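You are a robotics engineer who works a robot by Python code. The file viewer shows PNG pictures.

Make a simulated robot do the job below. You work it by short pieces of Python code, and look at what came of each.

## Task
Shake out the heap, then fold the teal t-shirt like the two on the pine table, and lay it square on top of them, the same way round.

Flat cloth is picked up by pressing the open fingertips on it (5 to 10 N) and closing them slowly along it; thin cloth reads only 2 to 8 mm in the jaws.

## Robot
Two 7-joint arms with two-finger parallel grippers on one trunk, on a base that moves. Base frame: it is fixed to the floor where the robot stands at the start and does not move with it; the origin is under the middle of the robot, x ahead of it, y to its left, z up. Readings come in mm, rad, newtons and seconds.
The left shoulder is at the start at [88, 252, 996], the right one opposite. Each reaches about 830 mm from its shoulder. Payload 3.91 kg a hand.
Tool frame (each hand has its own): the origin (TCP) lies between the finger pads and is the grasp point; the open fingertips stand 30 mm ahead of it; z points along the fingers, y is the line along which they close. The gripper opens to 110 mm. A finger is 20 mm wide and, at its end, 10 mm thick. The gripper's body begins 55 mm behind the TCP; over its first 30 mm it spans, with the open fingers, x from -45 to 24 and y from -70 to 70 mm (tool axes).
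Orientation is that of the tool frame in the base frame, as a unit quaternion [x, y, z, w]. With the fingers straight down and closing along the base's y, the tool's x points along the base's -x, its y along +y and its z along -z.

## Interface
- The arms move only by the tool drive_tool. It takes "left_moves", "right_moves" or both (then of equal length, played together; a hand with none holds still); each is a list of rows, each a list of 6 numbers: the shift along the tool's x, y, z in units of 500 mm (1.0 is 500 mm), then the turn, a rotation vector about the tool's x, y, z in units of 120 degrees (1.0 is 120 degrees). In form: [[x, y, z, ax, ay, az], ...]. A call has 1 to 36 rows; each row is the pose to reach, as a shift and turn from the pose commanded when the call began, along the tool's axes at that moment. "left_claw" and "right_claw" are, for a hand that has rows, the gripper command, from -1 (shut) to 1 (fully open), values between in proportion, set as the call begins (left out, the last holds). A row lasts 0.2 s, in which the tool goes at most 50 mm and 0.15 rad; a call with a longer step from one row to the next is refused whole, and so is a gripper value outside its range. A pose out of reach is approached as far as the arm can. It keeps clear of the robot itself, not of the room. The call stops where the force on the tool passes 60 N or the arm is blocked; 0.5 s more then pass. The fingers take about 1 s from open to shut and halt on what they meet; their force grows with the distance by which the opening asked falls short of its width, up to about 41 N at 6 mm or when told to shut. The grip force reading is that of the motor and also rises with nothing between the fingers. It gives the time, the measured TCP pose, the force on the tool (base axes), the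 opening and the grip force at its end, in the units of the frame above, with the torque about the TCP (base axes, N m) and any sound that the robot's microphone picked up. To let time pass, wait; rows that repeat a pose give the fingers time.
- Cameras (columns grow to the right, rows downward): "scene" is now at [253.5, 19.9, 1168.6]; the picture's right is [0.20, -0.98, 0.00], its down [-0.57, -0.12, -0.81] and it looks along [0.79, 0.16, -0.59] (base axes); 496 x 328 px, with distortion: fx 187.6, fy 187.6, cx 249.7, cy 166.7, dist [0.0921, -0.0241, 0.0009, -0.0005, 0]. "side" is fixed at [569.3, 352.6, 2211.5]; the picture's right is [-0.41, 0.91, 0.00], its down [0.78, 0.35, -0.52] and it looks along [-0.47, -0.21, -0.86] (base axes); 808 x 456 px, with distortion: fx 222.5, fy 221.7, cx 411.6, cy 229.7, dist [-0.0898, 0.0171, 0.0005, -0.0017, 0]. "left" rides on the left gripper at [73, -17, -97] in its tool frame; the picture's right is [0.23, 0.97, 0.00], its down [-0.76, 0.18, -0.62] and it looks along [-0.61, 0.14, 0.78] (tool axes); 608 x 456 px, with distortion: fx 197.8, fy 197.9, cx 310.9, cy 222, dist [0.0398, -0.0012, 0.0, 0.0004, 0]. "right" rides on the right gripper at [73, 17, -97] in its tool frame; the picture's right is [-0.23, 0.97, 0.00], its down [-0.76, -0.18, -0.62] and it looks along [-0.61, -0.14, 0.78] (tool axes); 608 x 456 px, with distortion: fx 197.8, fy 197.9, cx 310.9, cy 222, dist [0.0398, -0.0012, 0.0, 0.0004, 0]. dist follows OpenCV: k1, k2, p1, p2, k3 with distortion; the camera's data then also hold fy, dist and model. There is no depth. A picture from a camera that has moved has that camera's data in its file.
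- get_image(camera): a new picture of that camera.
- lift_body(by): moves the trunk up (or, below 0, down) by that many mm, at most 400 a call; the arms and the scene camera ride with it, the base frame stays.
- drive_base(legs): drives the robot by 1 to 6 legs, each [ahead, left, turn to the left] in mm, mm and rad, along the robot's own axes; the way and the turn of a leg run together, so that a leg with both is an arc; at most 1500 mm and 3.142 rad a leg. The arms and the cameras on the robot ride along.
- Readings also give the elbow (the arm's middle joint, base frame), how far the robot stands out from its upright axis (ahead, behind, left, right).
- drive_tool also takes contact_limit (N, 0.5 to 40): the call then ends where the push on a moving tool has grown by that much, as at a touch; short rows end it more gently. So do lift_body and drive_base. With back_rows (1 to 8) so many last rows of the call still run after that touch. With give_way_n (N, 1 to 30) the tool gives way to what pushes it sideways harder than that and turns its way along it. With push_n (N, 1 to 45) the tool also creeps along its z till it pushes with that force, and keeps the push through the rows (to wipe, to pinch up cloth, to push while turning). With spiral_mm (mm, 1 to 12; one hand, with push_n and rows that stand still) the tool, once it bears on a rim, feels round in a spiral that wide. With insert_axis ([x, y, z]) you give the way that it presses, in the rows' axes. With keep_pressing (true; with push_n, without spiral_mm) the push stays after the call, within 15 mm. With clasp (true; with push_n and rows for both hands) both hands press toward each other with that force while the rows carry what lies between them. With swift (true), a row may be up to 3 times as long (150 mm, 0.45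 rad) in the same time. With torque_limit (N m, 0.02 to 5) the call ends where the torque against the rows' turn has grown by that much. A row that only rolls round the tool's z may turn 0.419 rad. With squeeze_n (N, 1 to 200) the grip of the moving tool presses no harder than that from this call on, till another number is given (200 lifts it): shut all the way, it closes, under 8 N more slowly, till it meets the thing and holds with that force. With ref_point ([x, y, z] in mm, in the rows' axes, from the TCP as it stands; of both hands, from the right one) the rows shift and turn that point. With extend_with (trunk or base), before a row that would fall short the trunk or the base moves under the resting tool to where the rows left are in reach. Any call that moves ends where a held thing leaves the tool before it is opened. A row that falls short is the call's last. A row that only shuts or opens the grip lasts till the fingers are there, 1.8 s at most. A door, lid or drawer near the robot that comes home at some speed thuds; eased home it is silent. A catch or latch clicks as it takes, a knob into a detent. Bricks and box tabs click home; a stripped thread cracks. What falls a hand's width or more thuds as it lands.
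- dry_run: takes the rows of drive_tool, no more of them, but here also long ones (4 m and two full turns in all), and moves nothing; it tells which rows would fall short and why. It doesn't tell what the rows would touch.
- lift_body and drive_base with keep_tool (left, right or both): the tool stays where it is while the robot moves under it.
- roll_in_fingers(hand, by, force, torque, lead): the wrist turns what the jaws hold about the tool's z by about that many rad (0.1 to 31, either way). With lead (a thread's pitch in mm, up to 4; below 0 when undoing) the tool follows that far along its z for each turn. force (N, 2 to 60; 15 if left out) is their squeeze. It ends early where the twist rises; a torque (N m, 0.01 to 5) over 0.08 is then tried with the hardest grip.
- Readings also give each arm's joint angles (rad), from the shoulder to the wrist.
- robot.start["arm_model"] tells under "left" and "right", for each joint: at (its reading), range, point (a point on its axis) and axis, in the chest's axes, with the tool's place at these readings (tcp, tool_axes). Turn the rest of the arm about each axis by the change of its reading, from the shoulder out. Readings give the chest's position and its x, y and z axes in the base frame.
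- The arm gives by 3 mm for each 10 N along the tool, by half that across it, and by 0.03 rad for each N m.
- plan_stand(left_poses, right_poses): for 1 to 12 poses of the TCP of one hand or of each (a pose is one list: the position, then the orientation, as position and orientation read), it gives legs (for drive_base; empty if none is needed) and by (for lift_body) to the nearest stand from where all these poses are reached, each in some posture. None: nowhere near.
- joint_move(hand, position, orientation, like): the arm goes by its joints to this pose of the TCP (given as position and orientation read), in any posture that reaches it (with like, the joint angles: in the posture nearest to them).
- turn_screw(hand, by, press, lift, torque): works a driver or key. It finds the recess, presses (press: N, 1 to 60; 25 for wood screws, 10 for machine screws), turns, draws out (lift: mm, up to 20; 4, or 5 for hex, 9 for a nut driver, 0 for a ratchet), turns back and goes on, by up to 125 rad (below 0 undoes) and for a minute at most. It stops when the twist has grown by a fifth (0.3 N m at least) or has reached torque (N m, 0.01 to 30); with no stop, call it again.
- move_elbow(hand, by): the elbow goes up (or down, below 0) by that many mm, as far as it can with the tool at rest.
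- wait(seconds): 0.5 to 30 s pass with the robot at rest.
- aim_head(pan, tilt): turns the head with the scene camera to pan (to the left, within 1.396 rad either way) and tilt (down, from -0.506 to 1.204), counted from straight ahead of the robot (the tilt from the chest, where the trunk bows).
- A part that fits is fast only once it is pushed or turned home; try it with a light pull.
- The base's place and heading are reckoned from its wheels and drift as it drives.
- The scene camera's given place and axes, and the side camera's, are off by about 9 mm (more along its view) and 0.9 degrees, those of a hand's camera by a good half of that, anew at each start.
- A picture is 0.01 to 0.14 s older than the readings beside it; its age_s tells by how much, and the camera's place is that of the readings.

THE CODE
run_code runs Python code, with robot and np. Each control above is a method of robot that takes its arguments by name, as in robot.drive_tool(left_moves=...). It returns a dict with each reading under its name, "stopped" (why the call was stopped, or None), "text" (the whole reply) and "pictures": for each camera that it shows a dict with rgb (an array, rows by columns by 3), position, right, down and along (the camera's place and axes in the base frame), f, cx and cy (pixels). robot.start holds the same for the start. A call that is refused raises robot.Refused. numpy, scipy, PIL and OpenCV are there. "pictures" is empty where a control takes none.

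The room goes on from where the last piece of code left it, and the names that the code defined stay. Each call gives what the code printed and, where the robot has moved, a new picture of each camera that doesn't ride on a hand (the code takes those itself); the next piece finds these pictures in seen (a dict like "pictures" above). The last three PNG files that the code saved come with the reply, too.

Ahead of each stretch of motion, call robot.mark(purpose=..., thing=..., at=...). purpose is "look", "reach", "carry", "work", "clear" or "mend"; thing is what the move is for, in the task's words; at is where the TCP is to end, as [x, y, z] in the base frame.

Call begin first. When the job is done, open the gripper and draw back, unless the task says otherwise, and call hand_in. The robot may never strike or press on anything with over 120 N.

Request:
begin()

```text
The code runs in /workdir/runs/start0.
time: 0.0
left_position: [467.4, 310.9, 1027.7]
left_orientation: [-0.004, 1.0, 0.001, 0.002]
left_wrist_force: [0.0, 0.0, 0.0]
left_ft_torque: [0.0, 0.0, 0.0]
left_opening: 110.0
left_grip_force: 0.0
left_joint angles: [0.201, 2.325, 0.719, 1.813, 2.257, -1.541, 0.668]
left_elbow: [208.9, 480.7, 1206.9]
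right_position: [424.3, -85.7, 1088.4]
right_orientation: [-0.002, 1.0, 0.0, -0.002]
right_wrist_force: [0.0, 0.0, 0.0]
right_ft_torque: [0.0, 0.0, 0.0]
right_opening: 110.0
right_grip_force: 0.0
right_joint angles: [2.789, 0.436, -1.433, 1.691, -0.963, 1.861, -1.761]
right_elbow: [347.0, -366.0, 1175.1]
trunk travel left (down, up): [-255.0, 259.0]
robot x, y, heading: [0.7, 4.2, -0.001]
stands out: [520.0, 320.0, 560.0, 430.0]
chest position: [72.4, -0.0, 1008.0]
chest axes: [[0.8096, 0.0, -0.5869], [0.0, 1.0, 0.0], [0.5869, 0.0, 0.8096]]
head pan, tilt: [0.204, 0.627]
at 0 s; pictures: scene, side
```

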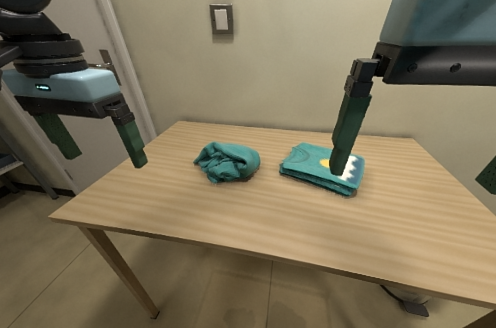

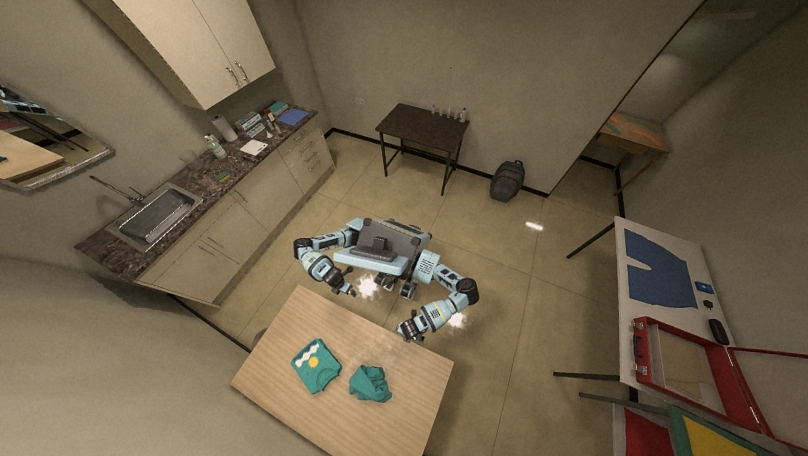

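```python
import numpy as np, cv2
from PIL import Image
print(robot.start.keys())
P={}
for c in ['scene','side','left','right']:
    r=robot.get_image(camera=c)
    print(r.keys() if c=='scene' else '')
    p=r['pictures'][c] if 'pictures' in r else r
    P[c]=p
    print(c,{k:(v if k!='rgb' else v.shape) for k,v in p.items()})
def up(p,box,s,name):
    im=Image.fromarray(p['rgb'].astype(np.uint8)).crop(box)
    im=im.resize((im.width*s,im.height*s),Image.BICUBIC); im.save(name)
up(P['scene'],(170,120,390,220),6,'a.png')
up(P['side'],(270,320,410,420),8,'b.png')
Image.fromarray(np.hstack([P['left']['rgb'],P['right']['rgb']])).save('c.png')
print(robot.start['arm_model'])
```

```text
dict_keys(['stopped', 'text', 'time', 'left_position', 'left_orientation', 'left_wrist_force', 'left_ft_torque', 'left_opening', 'left_grip_force', 'left_joint angles', 'left_elbow', 'right_position', 'right_orientation', 'right_wrist_force', 'right_ft_torque', 'right_opening', 'right_grip_force', 'right_joint angles', 'right_elbow', 'trunk travel left (down, up)', 'robot x, y, heading', 'stands out', 'chest position', 'chest axes', 'head pan, tilt', 'pictures', 'arm_model'])
dict_keys(['stopped', 'text', 'taken', 'pictures'])
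scene {'position': array([ 253.5,   19.9, 1168.6]), 'right': array([ 0.2034, -0.9791,  0.    ]), 'down': array([-0.574 , -0.1192, -0.8101]), 'along': array([ 0.7932,  0.1647, -0.5863]), 'f': 187.6, 'cx': 249.7, 'cy': 166.7, 'fy': 187.6, 'dist': array([ 0.0921, -0.0241,  0.0009, -0.0005,  0.    ]), 'model': 'radial', 'age_s': 0.032, 'rgb': (328, 496, 3)}

side {'position': array([ 569.3,  352.6, 2211.5]), 'right': array([-0.4101,  0.912 ,  0.    ]), 'down': array([ 0.7803,  0.3509, -0.5178]), 'along': array([-0.4722, -0.2123, -0.8555]), 'f': 222.5, 'cx': 411.6, 'cy': 229.7, 'fy': 221.7, 'dist': array([-0.0898,  0.0171,  0.0005, -0.0017,  0.    ]), 'model': 'radial', 'age_s': 0.028, 'rgb': (456, 808, 3)}

left {'position': array([ 394.8,  292.9, 1124.5]), 'right': array([-2.348e-01,  9.721e-01,  4.000e-04]), 'down': array([0.7591, 0.1831, 0.6247]), 'along': array([ 0.6072,  0.147 , -0.7809]), 'f': 197.8, 'cx': 310.9, 'cy': 222.0, 'fy': 197.9, 'dist': array([ 0.0398, -0.0012,  0.    ,  0.0004,  0.    ]), 'model': 'radial', 'age_s': 0.049, 'rgb': (456, 608, 3)}

right {'position': array([ 351.8,  -69.1, 1186.1]), 'right': array([ 0.2233,  0.9747, -0.0022]), 'down': array([ 0.7658, -0.174 ,  0.6191]), 'along': array([ 0.6031, -0.14  , -0.7853]), 'f': 197.8, 'cx': 310.9, 'cy': 222.0, 'fy': 197.9, 'dist': array([ 0.0398, -0.0012,  0.    ,  0.0004,  0.    ]), 'model': 'radial', 'age_s': 0.023, 'rgb': (456, 608, 3)}
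{'left': {'at': [0.20001, 2.32478, 0.71908, 1.81322, 2.25584, -1.54113, 0.66794], 'range': [[-1.15192, 2.96706], [-0.40143, 2.56563], [-2.56563, 2.56563], [0.03491, 2.51327], [-2.86234, 2.86234], [-2.00713, 2.00713], [-3.00197, 3.00197]], 'point': [[20.0, 182.0, 0.0], [20.0, 252.0, 0.0], [6.4, 324.8, 67.0], [-6.0, 481.1, 241.9], [59.1, 438.8, 309.2], [196.2, 310.9, 401.3], [228.6, 310.9, 356.9]], 'axis': [[0.0, -1.0, 0.0], [0.9801, 0.0, 0.1986], [0.136, -0.729, -0.6709], [0.7545, 0.515, -0.4067], [-0.6559, 0.6127, -0.4409], [-0.4945, -0.7901, -0.3622], [-0.5895, -0.0014, 0.8078]], 'slides': [False, False, False, False, False, False, False], 'tcp': [308.2, 311.1, 247.8], 'tool_axes': [[-0.8078, -0.0082, -0.5895], [-0.0074, 1.0, -0.0037], [0.5895, 0.0014, -0.8078]]}, 'right': {'at': [2.78939, 0.43633, -1.43239, 1.69175, -0.9636, 1.86052, -1.76034], 'range': [[-1.15192, 2.96706], [-0.40143, 2.56563], [-2.56563, 2.56563], [0.03491, 2.51327], [-2.86234, 2.86234], [-2.00713, 2.00713], [-3.00197, 3.00197]], 'point': [[20.0, -182.0, 0.0], [20.0, -252.0, 0.0], [51.2, -294.2, 84.9], [124.5, -365.7, 296.3], [131.6, -282.4, 356.1], [126.8, -85.6, 426.0], [158.9, -85.6, 381.4]], 'axis': [[0.0, -1.0, 0.0], [0.9386, 0.0, -0.3449], [0.3126, -0.4226, 0.8507], [-0.9498, -0.1251, 0.2869], [-0.023, 0.9421, 0.3346], [-0.7982, 0.1842, -0.5735], [0.5834, -0.0005, -0.8122]], 'slides': [False, False, False, False, False, False, False], 'tcp': [237.6, -85.7, 271.7], 'tool_axes': [[-0.8122, -0.0043, -0.5834], [-0.0032, 1.0, -0.0029], [0.5834, -0.0005, -0.8122]]}}
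at 0 s; pictures: a.png, b.png, c.png
```

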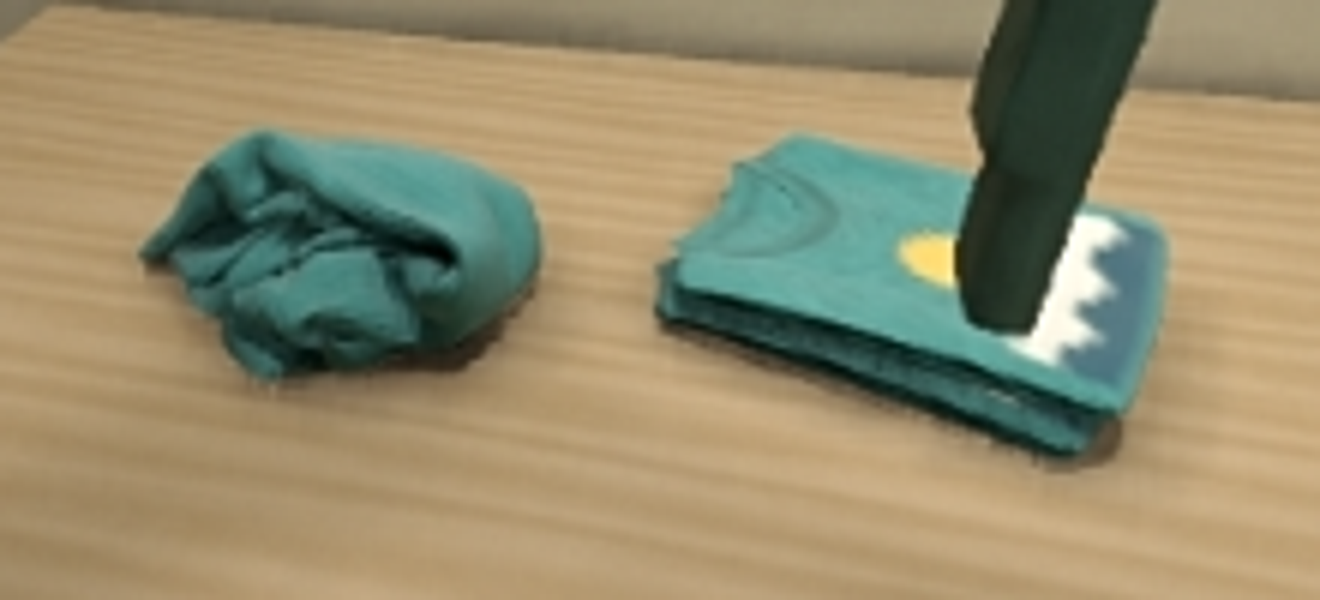

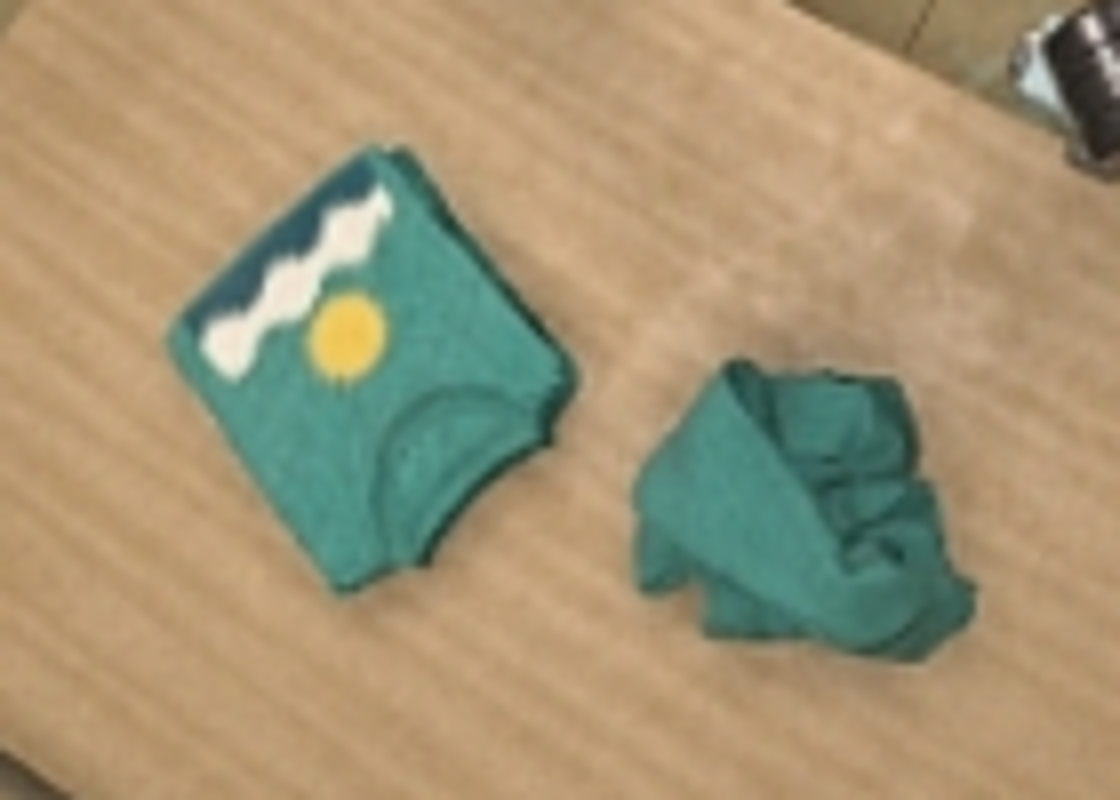

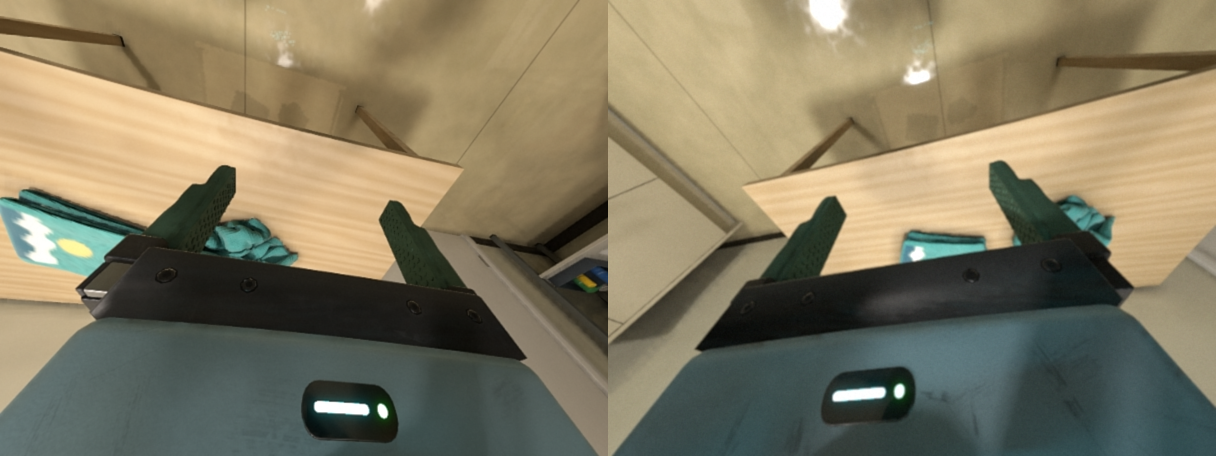

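```python
def Kof(p): return np.array([[p['f'],0,p['cx']],[0,p.get('fy',p['f']),p['cy']],[0,0,1.]])
def Rof(p): return np.array([p['right'],p['down'],p['along']],float)
def ray(p,uv):
    n=cv2.undistortPointsIter(np.array(uv,float).reshape(-1,1,2),Kof(p),np.array(p['dist'],float),None,None,(3,100,1e-9)).reshape(-1,2)
    d=np.c_[n,np.ones(len(n))]@Rof(p)
    return d/np.linalg.norm(d,axis=1,keepdims=True)
def hit(p,uv,z):
    d=ray(p,uv); o=np.array(p['position']); t=(z-o[2])/d[:,2]
    return o+d*t[:,None]
def proj(p,X):
    X=np.array(X,float).reshape(-1,3); c=(X-p['position'])@Rof(p).T
    x=c[:,0]/c[:,2]; y=c[:,1]/c[:,2]; k1,k2,p1,p2,k3=p['dist']; r2=x*x+y*y
    s=1+k1*r2+k2*r2*r2+k3*r2**3
    xd=x*s+2*p1*x*y+p2*(r2+2*x*x); yd=y*s+p1*(r2+2*y*y)+2*p2*x*y
    uv=np.c_[xd*p['f']+p['cx'],yd*p.get('fy',p['f'])+p['cy']]
    uv[(c[:,2]<=1)|(r2>4.5)]=-1e4
    return uv
def tri(obs):
    A=np.zeros((3,3));b=np.zeros(3);L=[]
    for p,uv in obs:
        d=ray(p,[uv])[0];o=np.array(p['position']);M=np.eye(3)-np.outer(d,d);A+=M;b+=M@o;L.append((M,o))
    X=np.linalg.solve(A,b); return X.round(1),[round(float(np.linalg.norm(M@(X-o))),1) for M,o in L]
print('near-left',tri([(P['scene'],(49,217)),(P['side'],(453,362)),(P['left'],(463,167))]))
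print('near-right',tri([(P['side'],(298,285)),(P['right'],(745-608,184))]))
print('far-right',tri([(P['scene'],(413,138)),(P['side'],(231,384))]))
print('sun',tri([(P['scene'],(170+935/6,120+258/6)),(P['side'],(270+346/8,320+336/8)),(P['left'],(73,248))]))
up(P['scene'],(0,0,496,328),3,'a.png')
up(P['side'],(200,200,520,456),4,'b.png')
```

```text
near-left (array([479. , 578.8, 779.7]), [6.3, 8.0, 11.3])
near-right (array([ 485.1, -541.3,  736.9]), [2.3, 2.3])
far-right (array([1126.7, -508.2,  778.4]), [3.0, 3.0])
sun (array([ 816.6, -128. ,  812.3]), [7.6, 11.4, 8.2])
at 0 s; pictures: a.png, b.png
```

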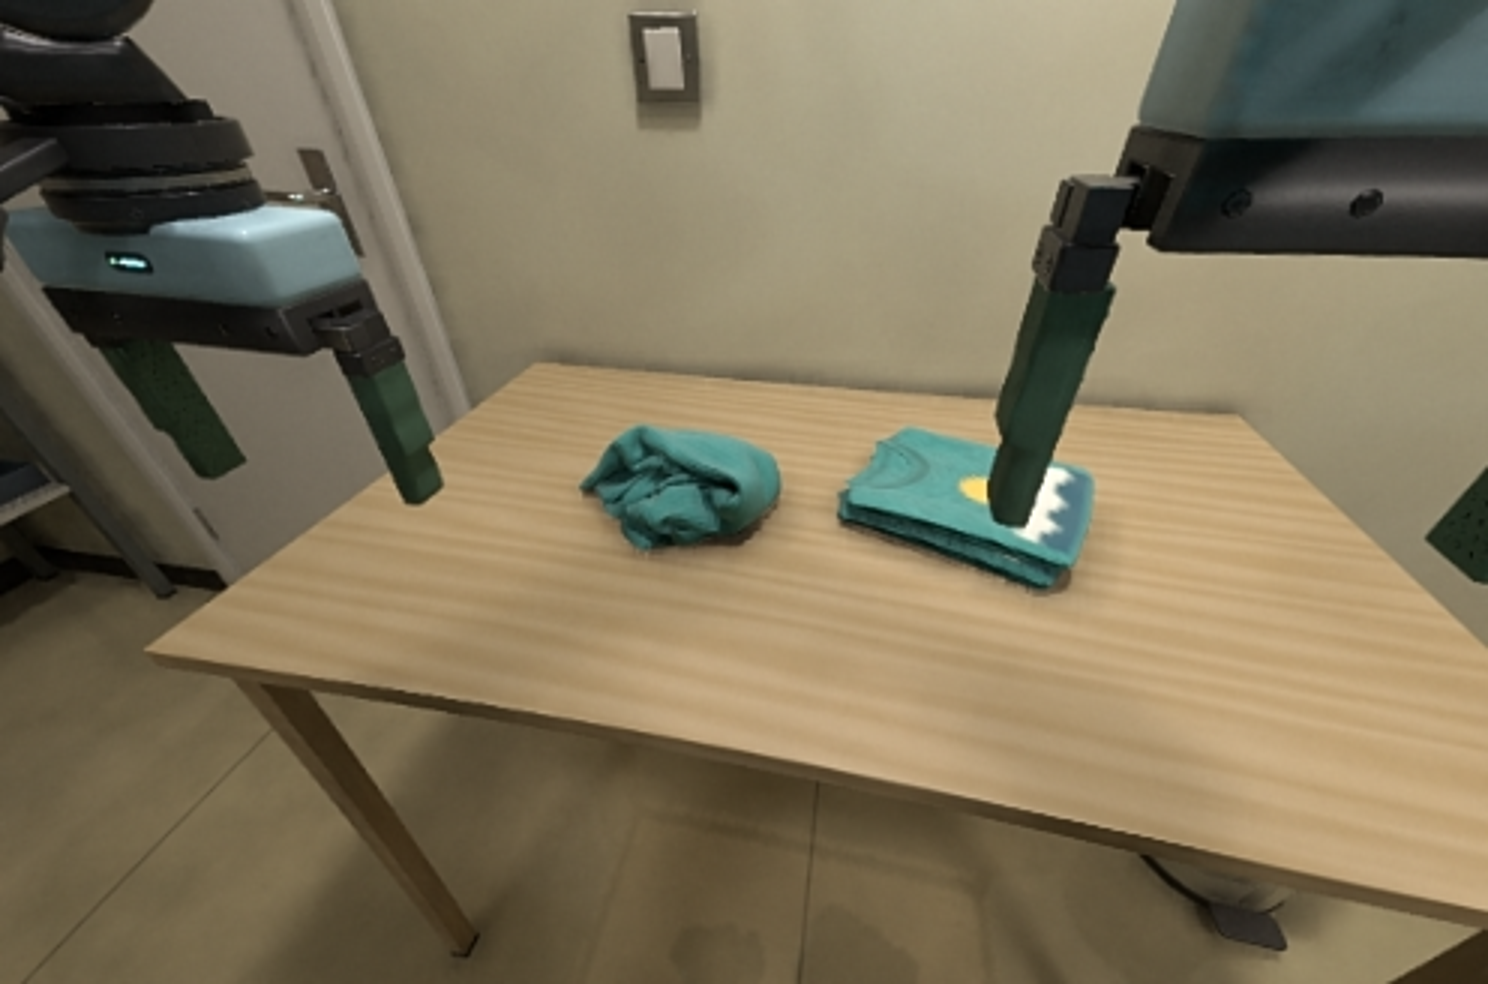

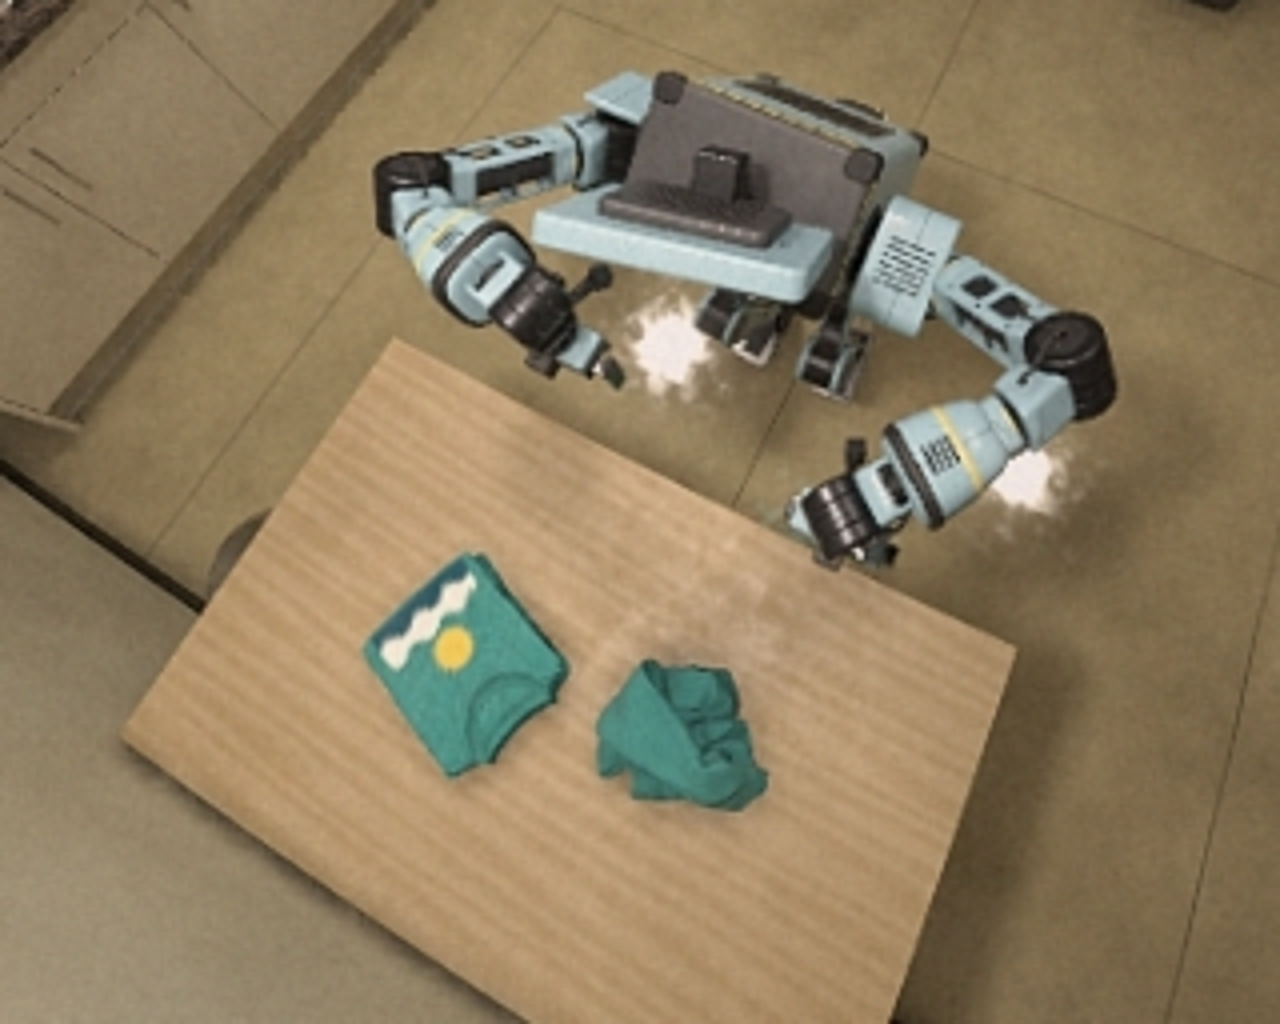

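```python
def grab(c,n=4):
    acc=[]
    for i in range(n):
        p=robot.get_image(camera=c)['pictures'][c]; acc.append(p['rgb'].astype(float))
    p=dict(p); p['rgb']=np.mean(acc,0).clip(0,255).astype(np.uint8); return p
def top(p,z,xr=(400,1200),yr=(-620,650),s=1.0,grid=100):
    xs=np.arange(xr[1],xr[0],-1/s); ys=np.arange(yr[1],yr[0],-1/s)
    Y,X=np.meshgrid(ys,xs)
    uv=proj(p,np.c_[X.ravel(),Y.ravel(),np.full(X.size,z)]).astype(np.float32)
    im=cv2.remap(p['rgb'].astype(np.uint8),uv[:,0].reshape(X.shape),uv[:,1].reshape(X.shape),cv2.INTER_CUBIC)
    im=np.ascontiguousarray(im)
    if grid:
        ov=im.copy()
        for x in range(int(np.ceil(xr[0]/grid))*grid,xr[1]+1,grid):
            r=int((xr[1]-x)*s); cv2.line(ov,(0,r),(im.shape[1],r),(255,255,255),1)
        for y in range(int(np.ceil(yr[0]/grid))*grid,yr[1]+1,grid):
            c=int((yr[1]-y)*s); cv2.line(ov,(c,0),(c,im.shape[0]),(255,255,255),1)
        im=cv2.addWeighted(im,.75,ov,.25,0)
        for x in range(int(np.ceil(xr[0]/grid))*grid,xr[1]+1,grid):
            cv2.putText(im,str(x),(2,int((xr[1]-x)*s)-2),0,.45,(255,0,0),1)
        for y in range(int(np.ceil(yr[0]/grid))*grid,yr[1]+1,grid):
            cv2.putText(im,str(y),(int((yr[1]-y)*s)+2,12),0,.45,(255,0,0),1)
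    return im
def sv(im,n): Image.fromarray(im).save(n)
for c in ['scene','side','left','right']: P[c]=grab(c)
P0=dict(P)
sv(top(P['scene'],765),'a.png'); sv(top(P['side'],765),'b.png'); sv(np.vstack([top(P['left'],765,s=.7),top(P['right'],765,s=.7)]),'c.png')
```

```text
at 0 s; pictures: a.png, b.png, c.png
```

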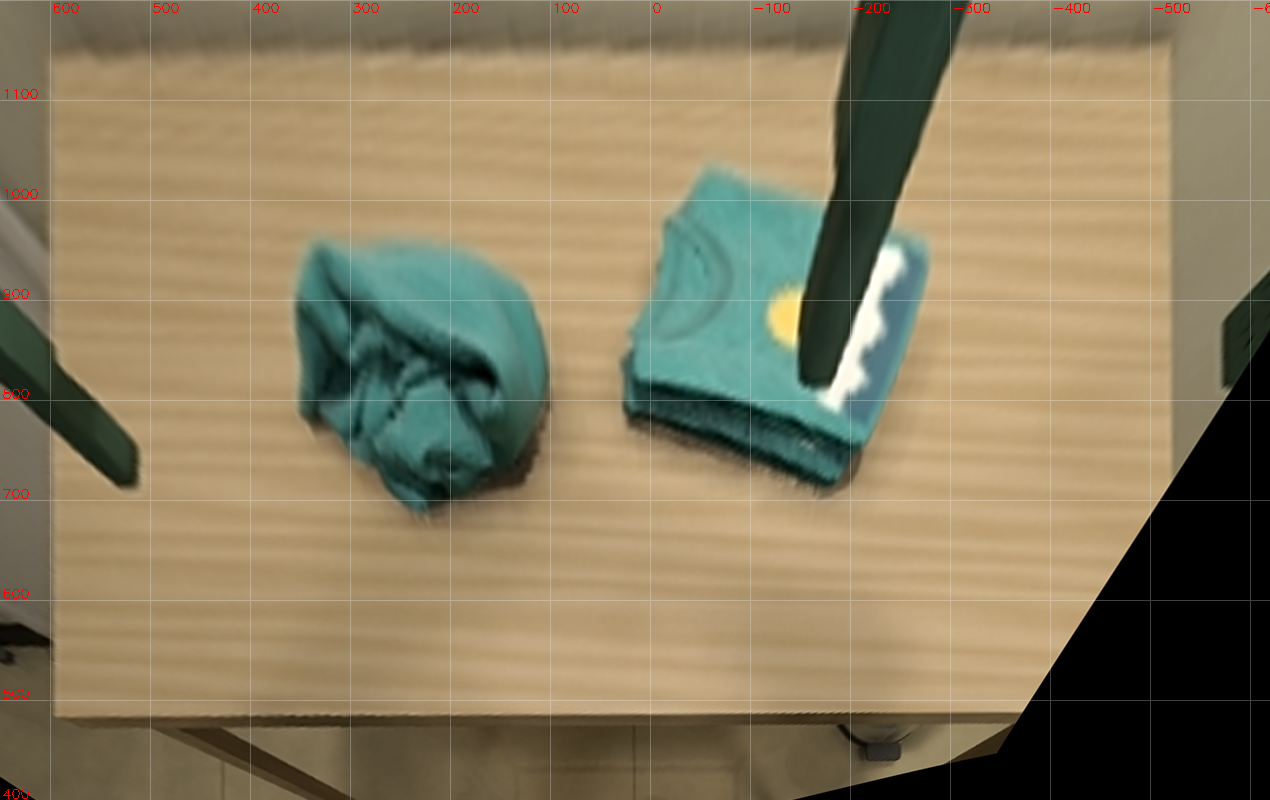

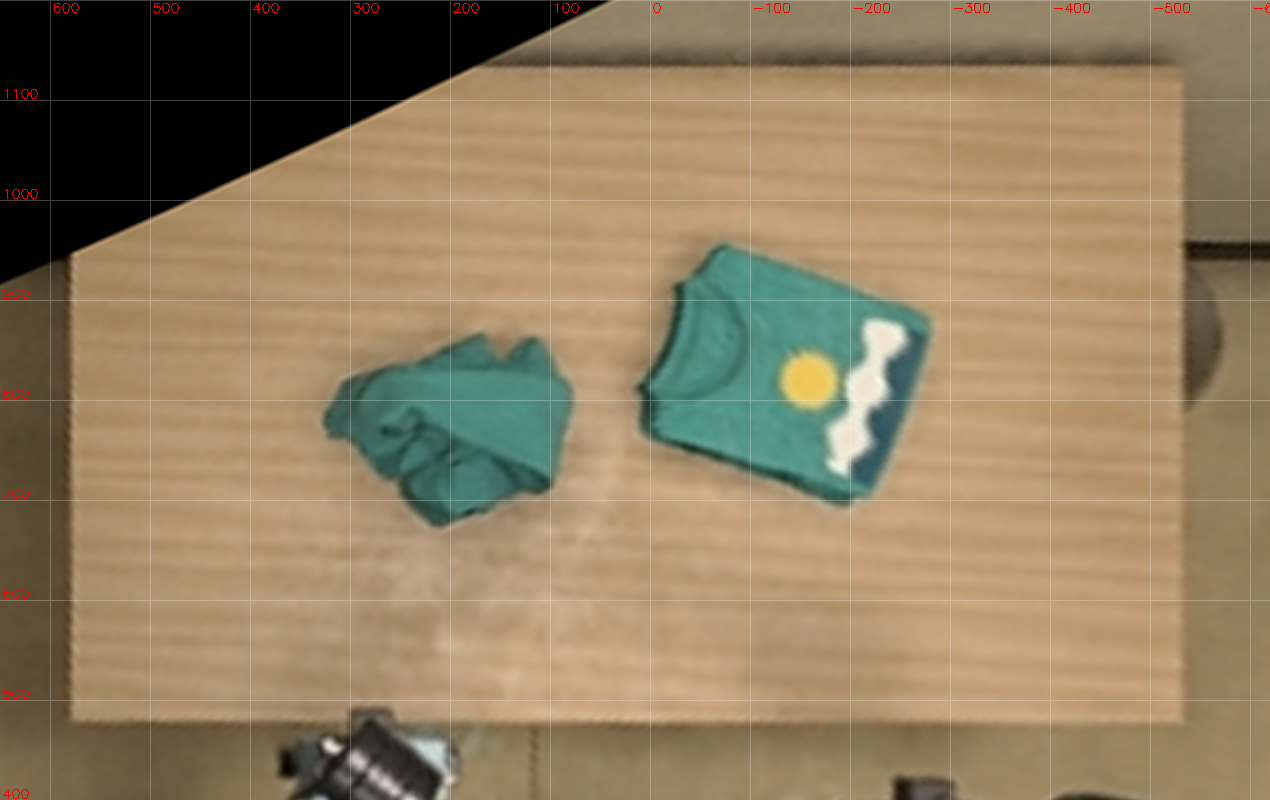

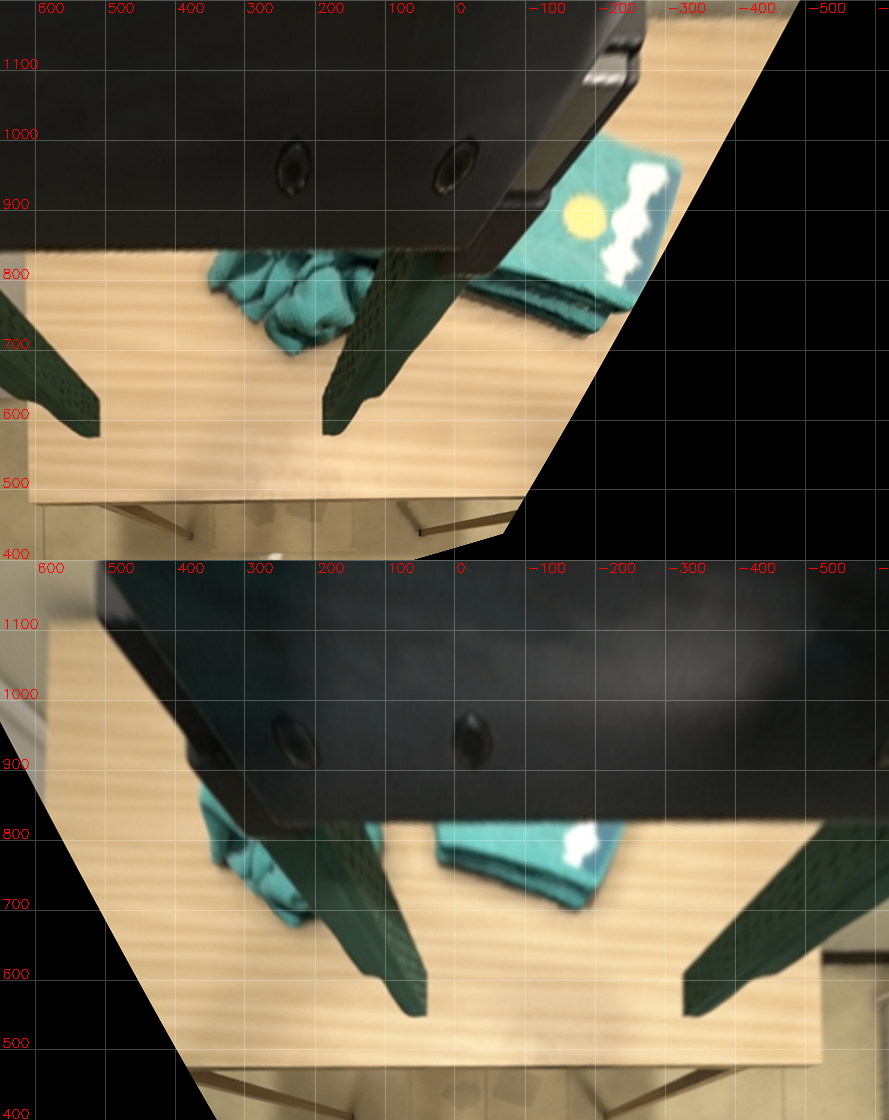

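```python
p=grab('side',8)
up(p,(330,200,470,320),8,'a.png')
for uv in [(385,288),(408,297),(396,292)]:
    print(uv,[hit(p,[uv],z)[0].round() .tolist() for z in (200,400,600,800)])
q=[0,1,0,0]
for poses in ([[1000,300,800]+q],[[900,300,800]+q],[[800,220,830]+q],[[700,300,1350]+q]):
    try:
        r=robot.plan_stand(left_poses=poses); print(poses,r['text'])
    except Exception as e: print(e)
up(p,(0,70,130,200),6,'b.png')
```

```text
(385, 288) [[131.0, -112.0, 200.0], [174.0, -65.0, 400.0], [218.0, -19.0, 600.0], [262.0, 27.0, 800.0]]
(408, 297) [[119.0, 115.0, 200.0], [164.0, 139.0, 400.0], [209.0, 162.0, 600.0], [253.0, 186.0, 800.0]]
(396, 292) [[123.0, -3.0, 200.0], [167.0, 32.0, 400.0], [211.0, 67.0, 600.0], [256.0, 103.0, 800.0]]
[[1000, 300, 800, 0, 1, 0, 0]] legs: [[450.0, 0.0, 0.0]]
by: 100.0
[[900, 300, 800, 0, 1, 0, 0]] legs: [[300.0, 0.0, 0.0]]
by: 0.0
[[800, 220, 830, 0, 1, 0, 0]] legs: [[225.0, 0.0, 0.0]]
by: 0.0
[[700, 300, 1350, 0, 1, 0, 0]] legs: [[300.0, 0.0, 0.0]]
by: 200.0
at 0 s; pictures: scene, side, a.png, b.png
```

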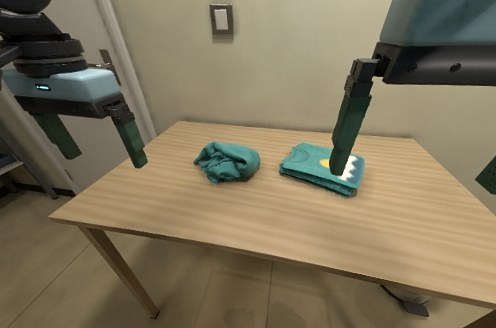

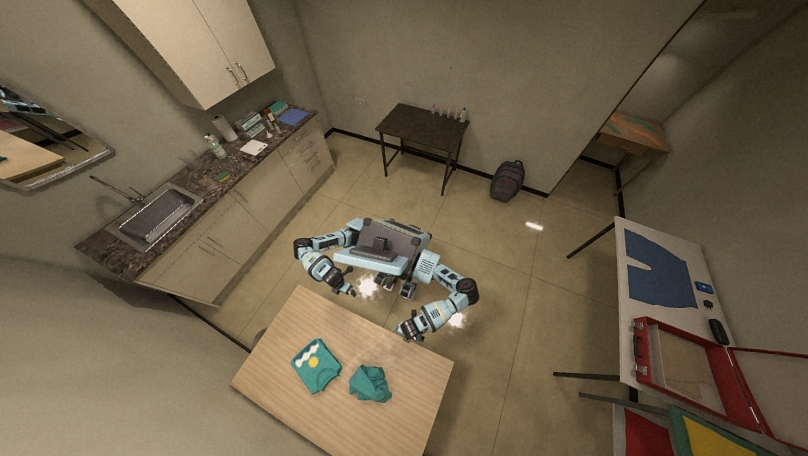

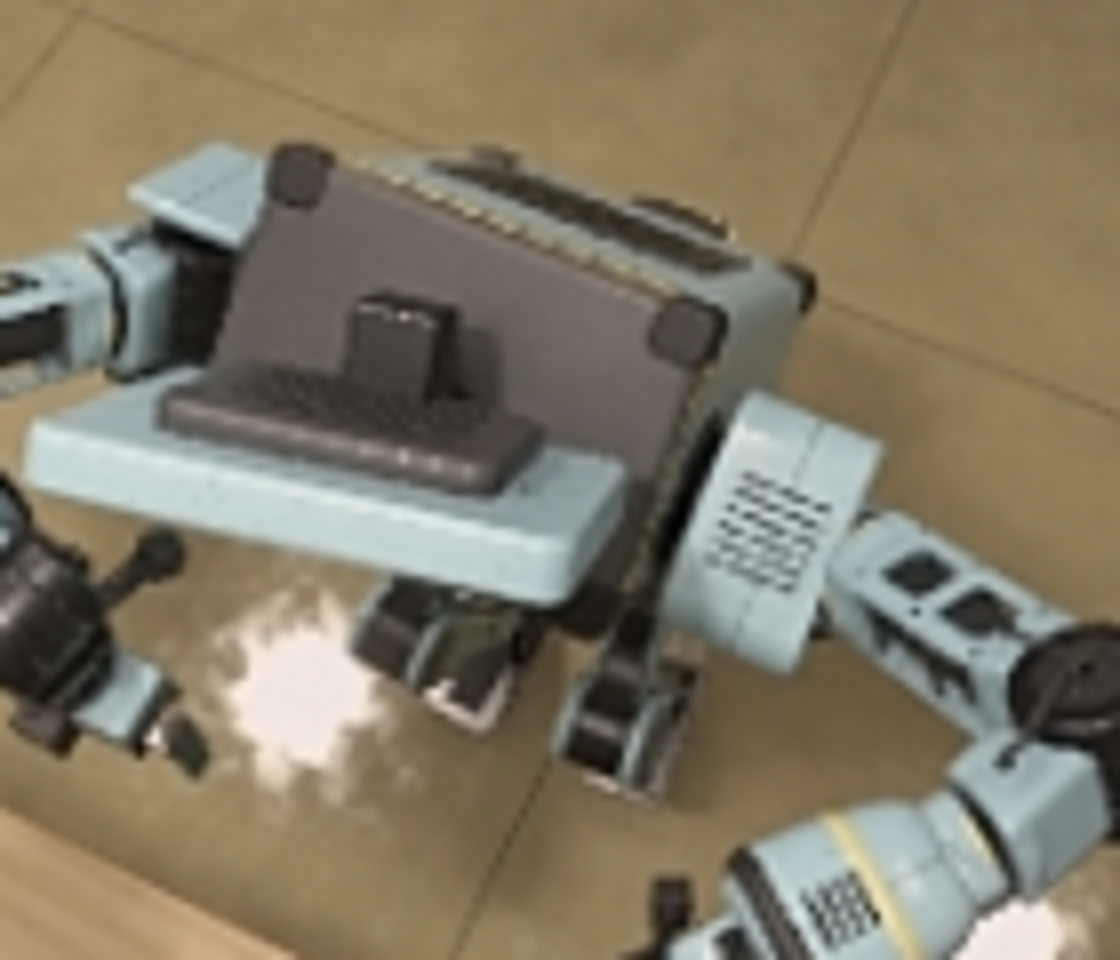

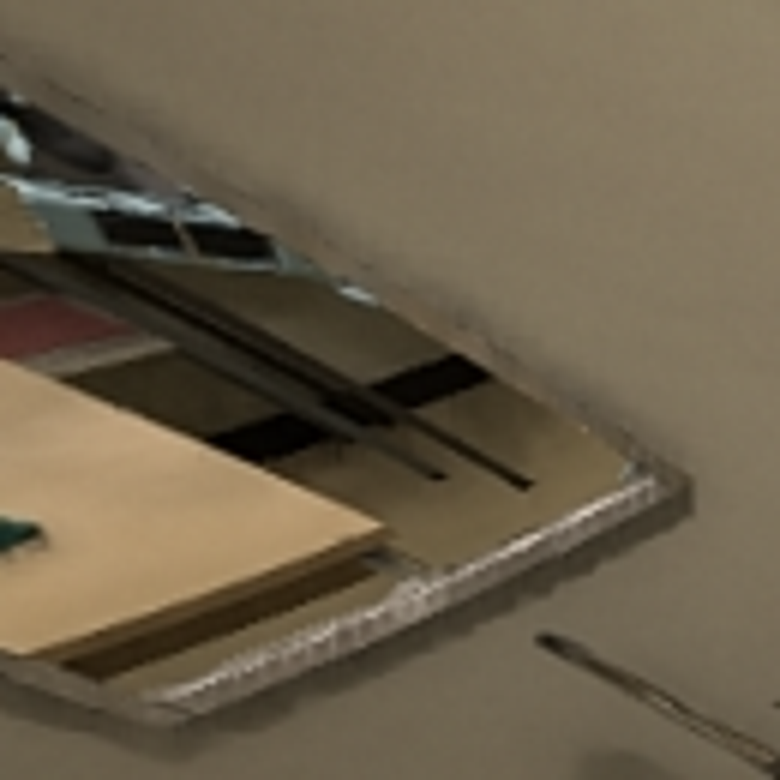

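```python
from scipy.spatial.transform import Rotation as Rot, Slerp
S=dict(robot.start)
def upd(r,show=True):
    global S
    for k,v in r.items():
        if k not in('pictures','text'): S[k]=v
    if show:
        print('t',r.get('time'),'stopped',r.get('stopped'))
        for h in('left','right'):
            print(' ',h,S[h+'_position'],np.round(S[h+'_orientation'],3),'F',S[h+'_wrist_force'],'open',S[h+'_opening'],'grip',S[h+'_grip_force'])
    return r
robot.mark(purpose='reach',thing='the heap (teal t-shirt)',at=[725,185,1220])
r=upd(robot.lift_body(by=130)); print(r['text'])
r=upd(robot.drive_base(legs=[[250,270,0]])); print(r['text'])
```

```text
t 2.1 stopped None
  left [467.5, 311.2, 1156.9] [-0.004  1.     0.     0.001] F [0.1, -0.1, 0.2] open 110.0 grip 0.1
  right [424.5, -85.6, 1217.4] [-0.003  1.     0.    -0.004] F [-0.1, 0.5, -0.2] open 110.0 grip 0.1
time: 2.1
left_position: [467.5, 311.2, 1156.9]
left_orientation: [-0.004, 1.0, 0.0, 0.001]
left_wrist_force: [0.1, -0.1, 0.2]
left_ft_torque: [0.02, 0.03, 0.0]
left_opening: 110.0
left_grip_force: 0.1
left_joint angles: [0.056, 2.403, 0.661, 1.723, 2.302, -1.51, 0.593]
left_elbow: [197.9, 462.9, 1345.0]
right_position: [424.5, -85.6, 1217.4]
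right_orientation: [-0.003, 1.0, 0.0, -0.004]
right_wrist_force: [-0.1, 0.5, -0.2]
right_ft_torque: [-0.08, -0.01, 0.0]
right_opening: 110.0
right_grip_force: 0.1
right_joint angles: [2.499, 0.38, -1.246, 1.606, -1.094, 2.011, -1.745]
right_elbow: [353.0, -349.0, 1264.9]
trunk travel left (down, up): [-385.0, 129.0]
robot x, y, heading: [0.8, 4.2, -0.001]
stands out: [520.0, 300.0, 540.0, 420.0]
chest position: [49.7, 0.1, 1130.4]
chest axes: [[0.8817, -0.0001, -0.4719], [0.0, 1.0, -0.0001], [0.4719, 0.0001, 0.8817]]
head pan, tilt: [0.204, 0.627]
t 5.2 stopped None
  left [715.2, 575.2, 1158.0] [-0.004  1.     0.     0.003] F [-0.2, -0.1, 0.1] open 110.0 grip 0.0
  right [671.5, 178.3, 1218.5] [-0.002  1.     0.    -0.003] F [0.0, -0.1, 0.0] open 110.0 grip 0.1
time: 5.2
left_position: [715.2, 575.2, 1158.0]
left_orientation: [-0.004, 1.0, 0.0, 0.003]
left_wrist_force: [-0.2, -0.1, 0.1]
left_ft_torque: [0.0, -0.02, -0.01]
left_opening: 110.0
left_grip_force: 0.0
left_joint angles: [0.056, 2.403, 0.663, 1.721, 2.304, -1.51, 0.593]
left_elbow: [446.0, 726.8, 1345.0]
right_position: [671.5, 178.3, 1218.5]
right_orientation: [-0.002, 1.0, 0.0, -0.003]
right_wrist_force: [0.0, -0.1, 0.0]
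right_ft_torque: [0.02, 0.0, 0.0]
right_opening: 110.0
right_grip_force: 0.1
right_joint angles: [2.501, 0.38, -1.246, 1.604, -1.094, 2.012, -1.745]
right_elbow: [599.9, -84.8, 1265.0]
trunk travel left (down, up): [-385.0, 129.0]
robot x, y, heading: [246.8, 267.7, -0.003]
stands out: [520.0, 300.0, 540.0, 420.0]
chest position: [297.3, 264.1, 1130.3]
chest axes: [[0.8819, -0.0006, -0.4714], [0.001, 1.0, 0.0005], [0.4714, -0.0009, 0.8819]]
head pan, tilt: [0.204, 0.627]
at 5 s; pictures: scene, side
```

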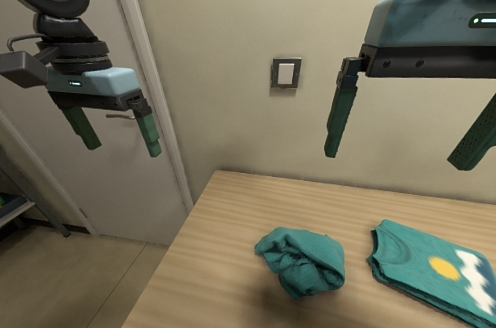

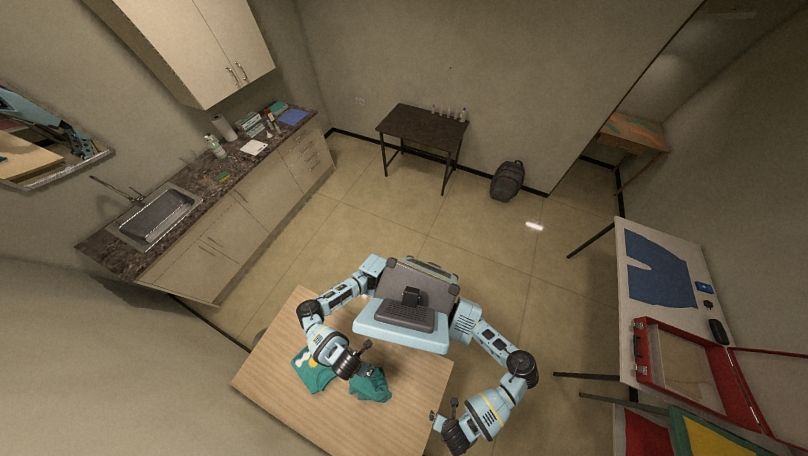

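```python
robot.mark(purpose='look',thing='the heap and the two folded t-shirts',at=S['right_position'])
r=upd(robot.aim_head(pan=0.0,tilt=1.0),False); print(r['text'][-400:])
for c in ['scene','side','left','right']: P[c]=grab(c,6)
P1=dict(P)
print({k:v for k,v in P['scene'].items() if k!='rgb'})
up(P['scene'],(180,90,496,270),5,'a.png')
up(P['right'],(0,130,608,330),3,'b.png')
up(P['left'],(0,100,400,330),3,'c.png')
```

```text
: 0.0
right_joint angles: [2.501, 0.38, -1.246, 1.604, -1.094, 2.011, -1.745]
right_elbow: [600.0, -84.0, 1265.0]
trunk travel left (down, up): [-385.0, 129.0]
robot x, y, heading: [247.1, 268.1, -0.003]
stands out: [520.0, 300.0, 540.0, 420.0]
chest position: [297.6, 265.2, 1130.4]
chest axes: [[0.8818, -0.0008, -0.4717], [0.0009, 1.0, 0.0], [0.4717, -0.0004, 0.8818]]
head pan, tilt: [0.002, 1.0]
{'position': array([ 445.3,  265.1, 1268.8]), 'right': array([ 0., -1.,  0.]), 'down': array([-0.8413,  0.    , -0.5406]), 'along': array([ 0.5406,  0.    , -0.8413]), 'f': 187.6, 'cx': 249.7, 'cy': 166.7, 'fy': 187.6, 'dist': array([ 0.0921, -0.0241,  0.0009, -0.0005,  0.    ]), 'model': 'radial', 'age_s': 0.044}
at 6 s; pictures: scene, side, a.png, b.png, c.png
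```

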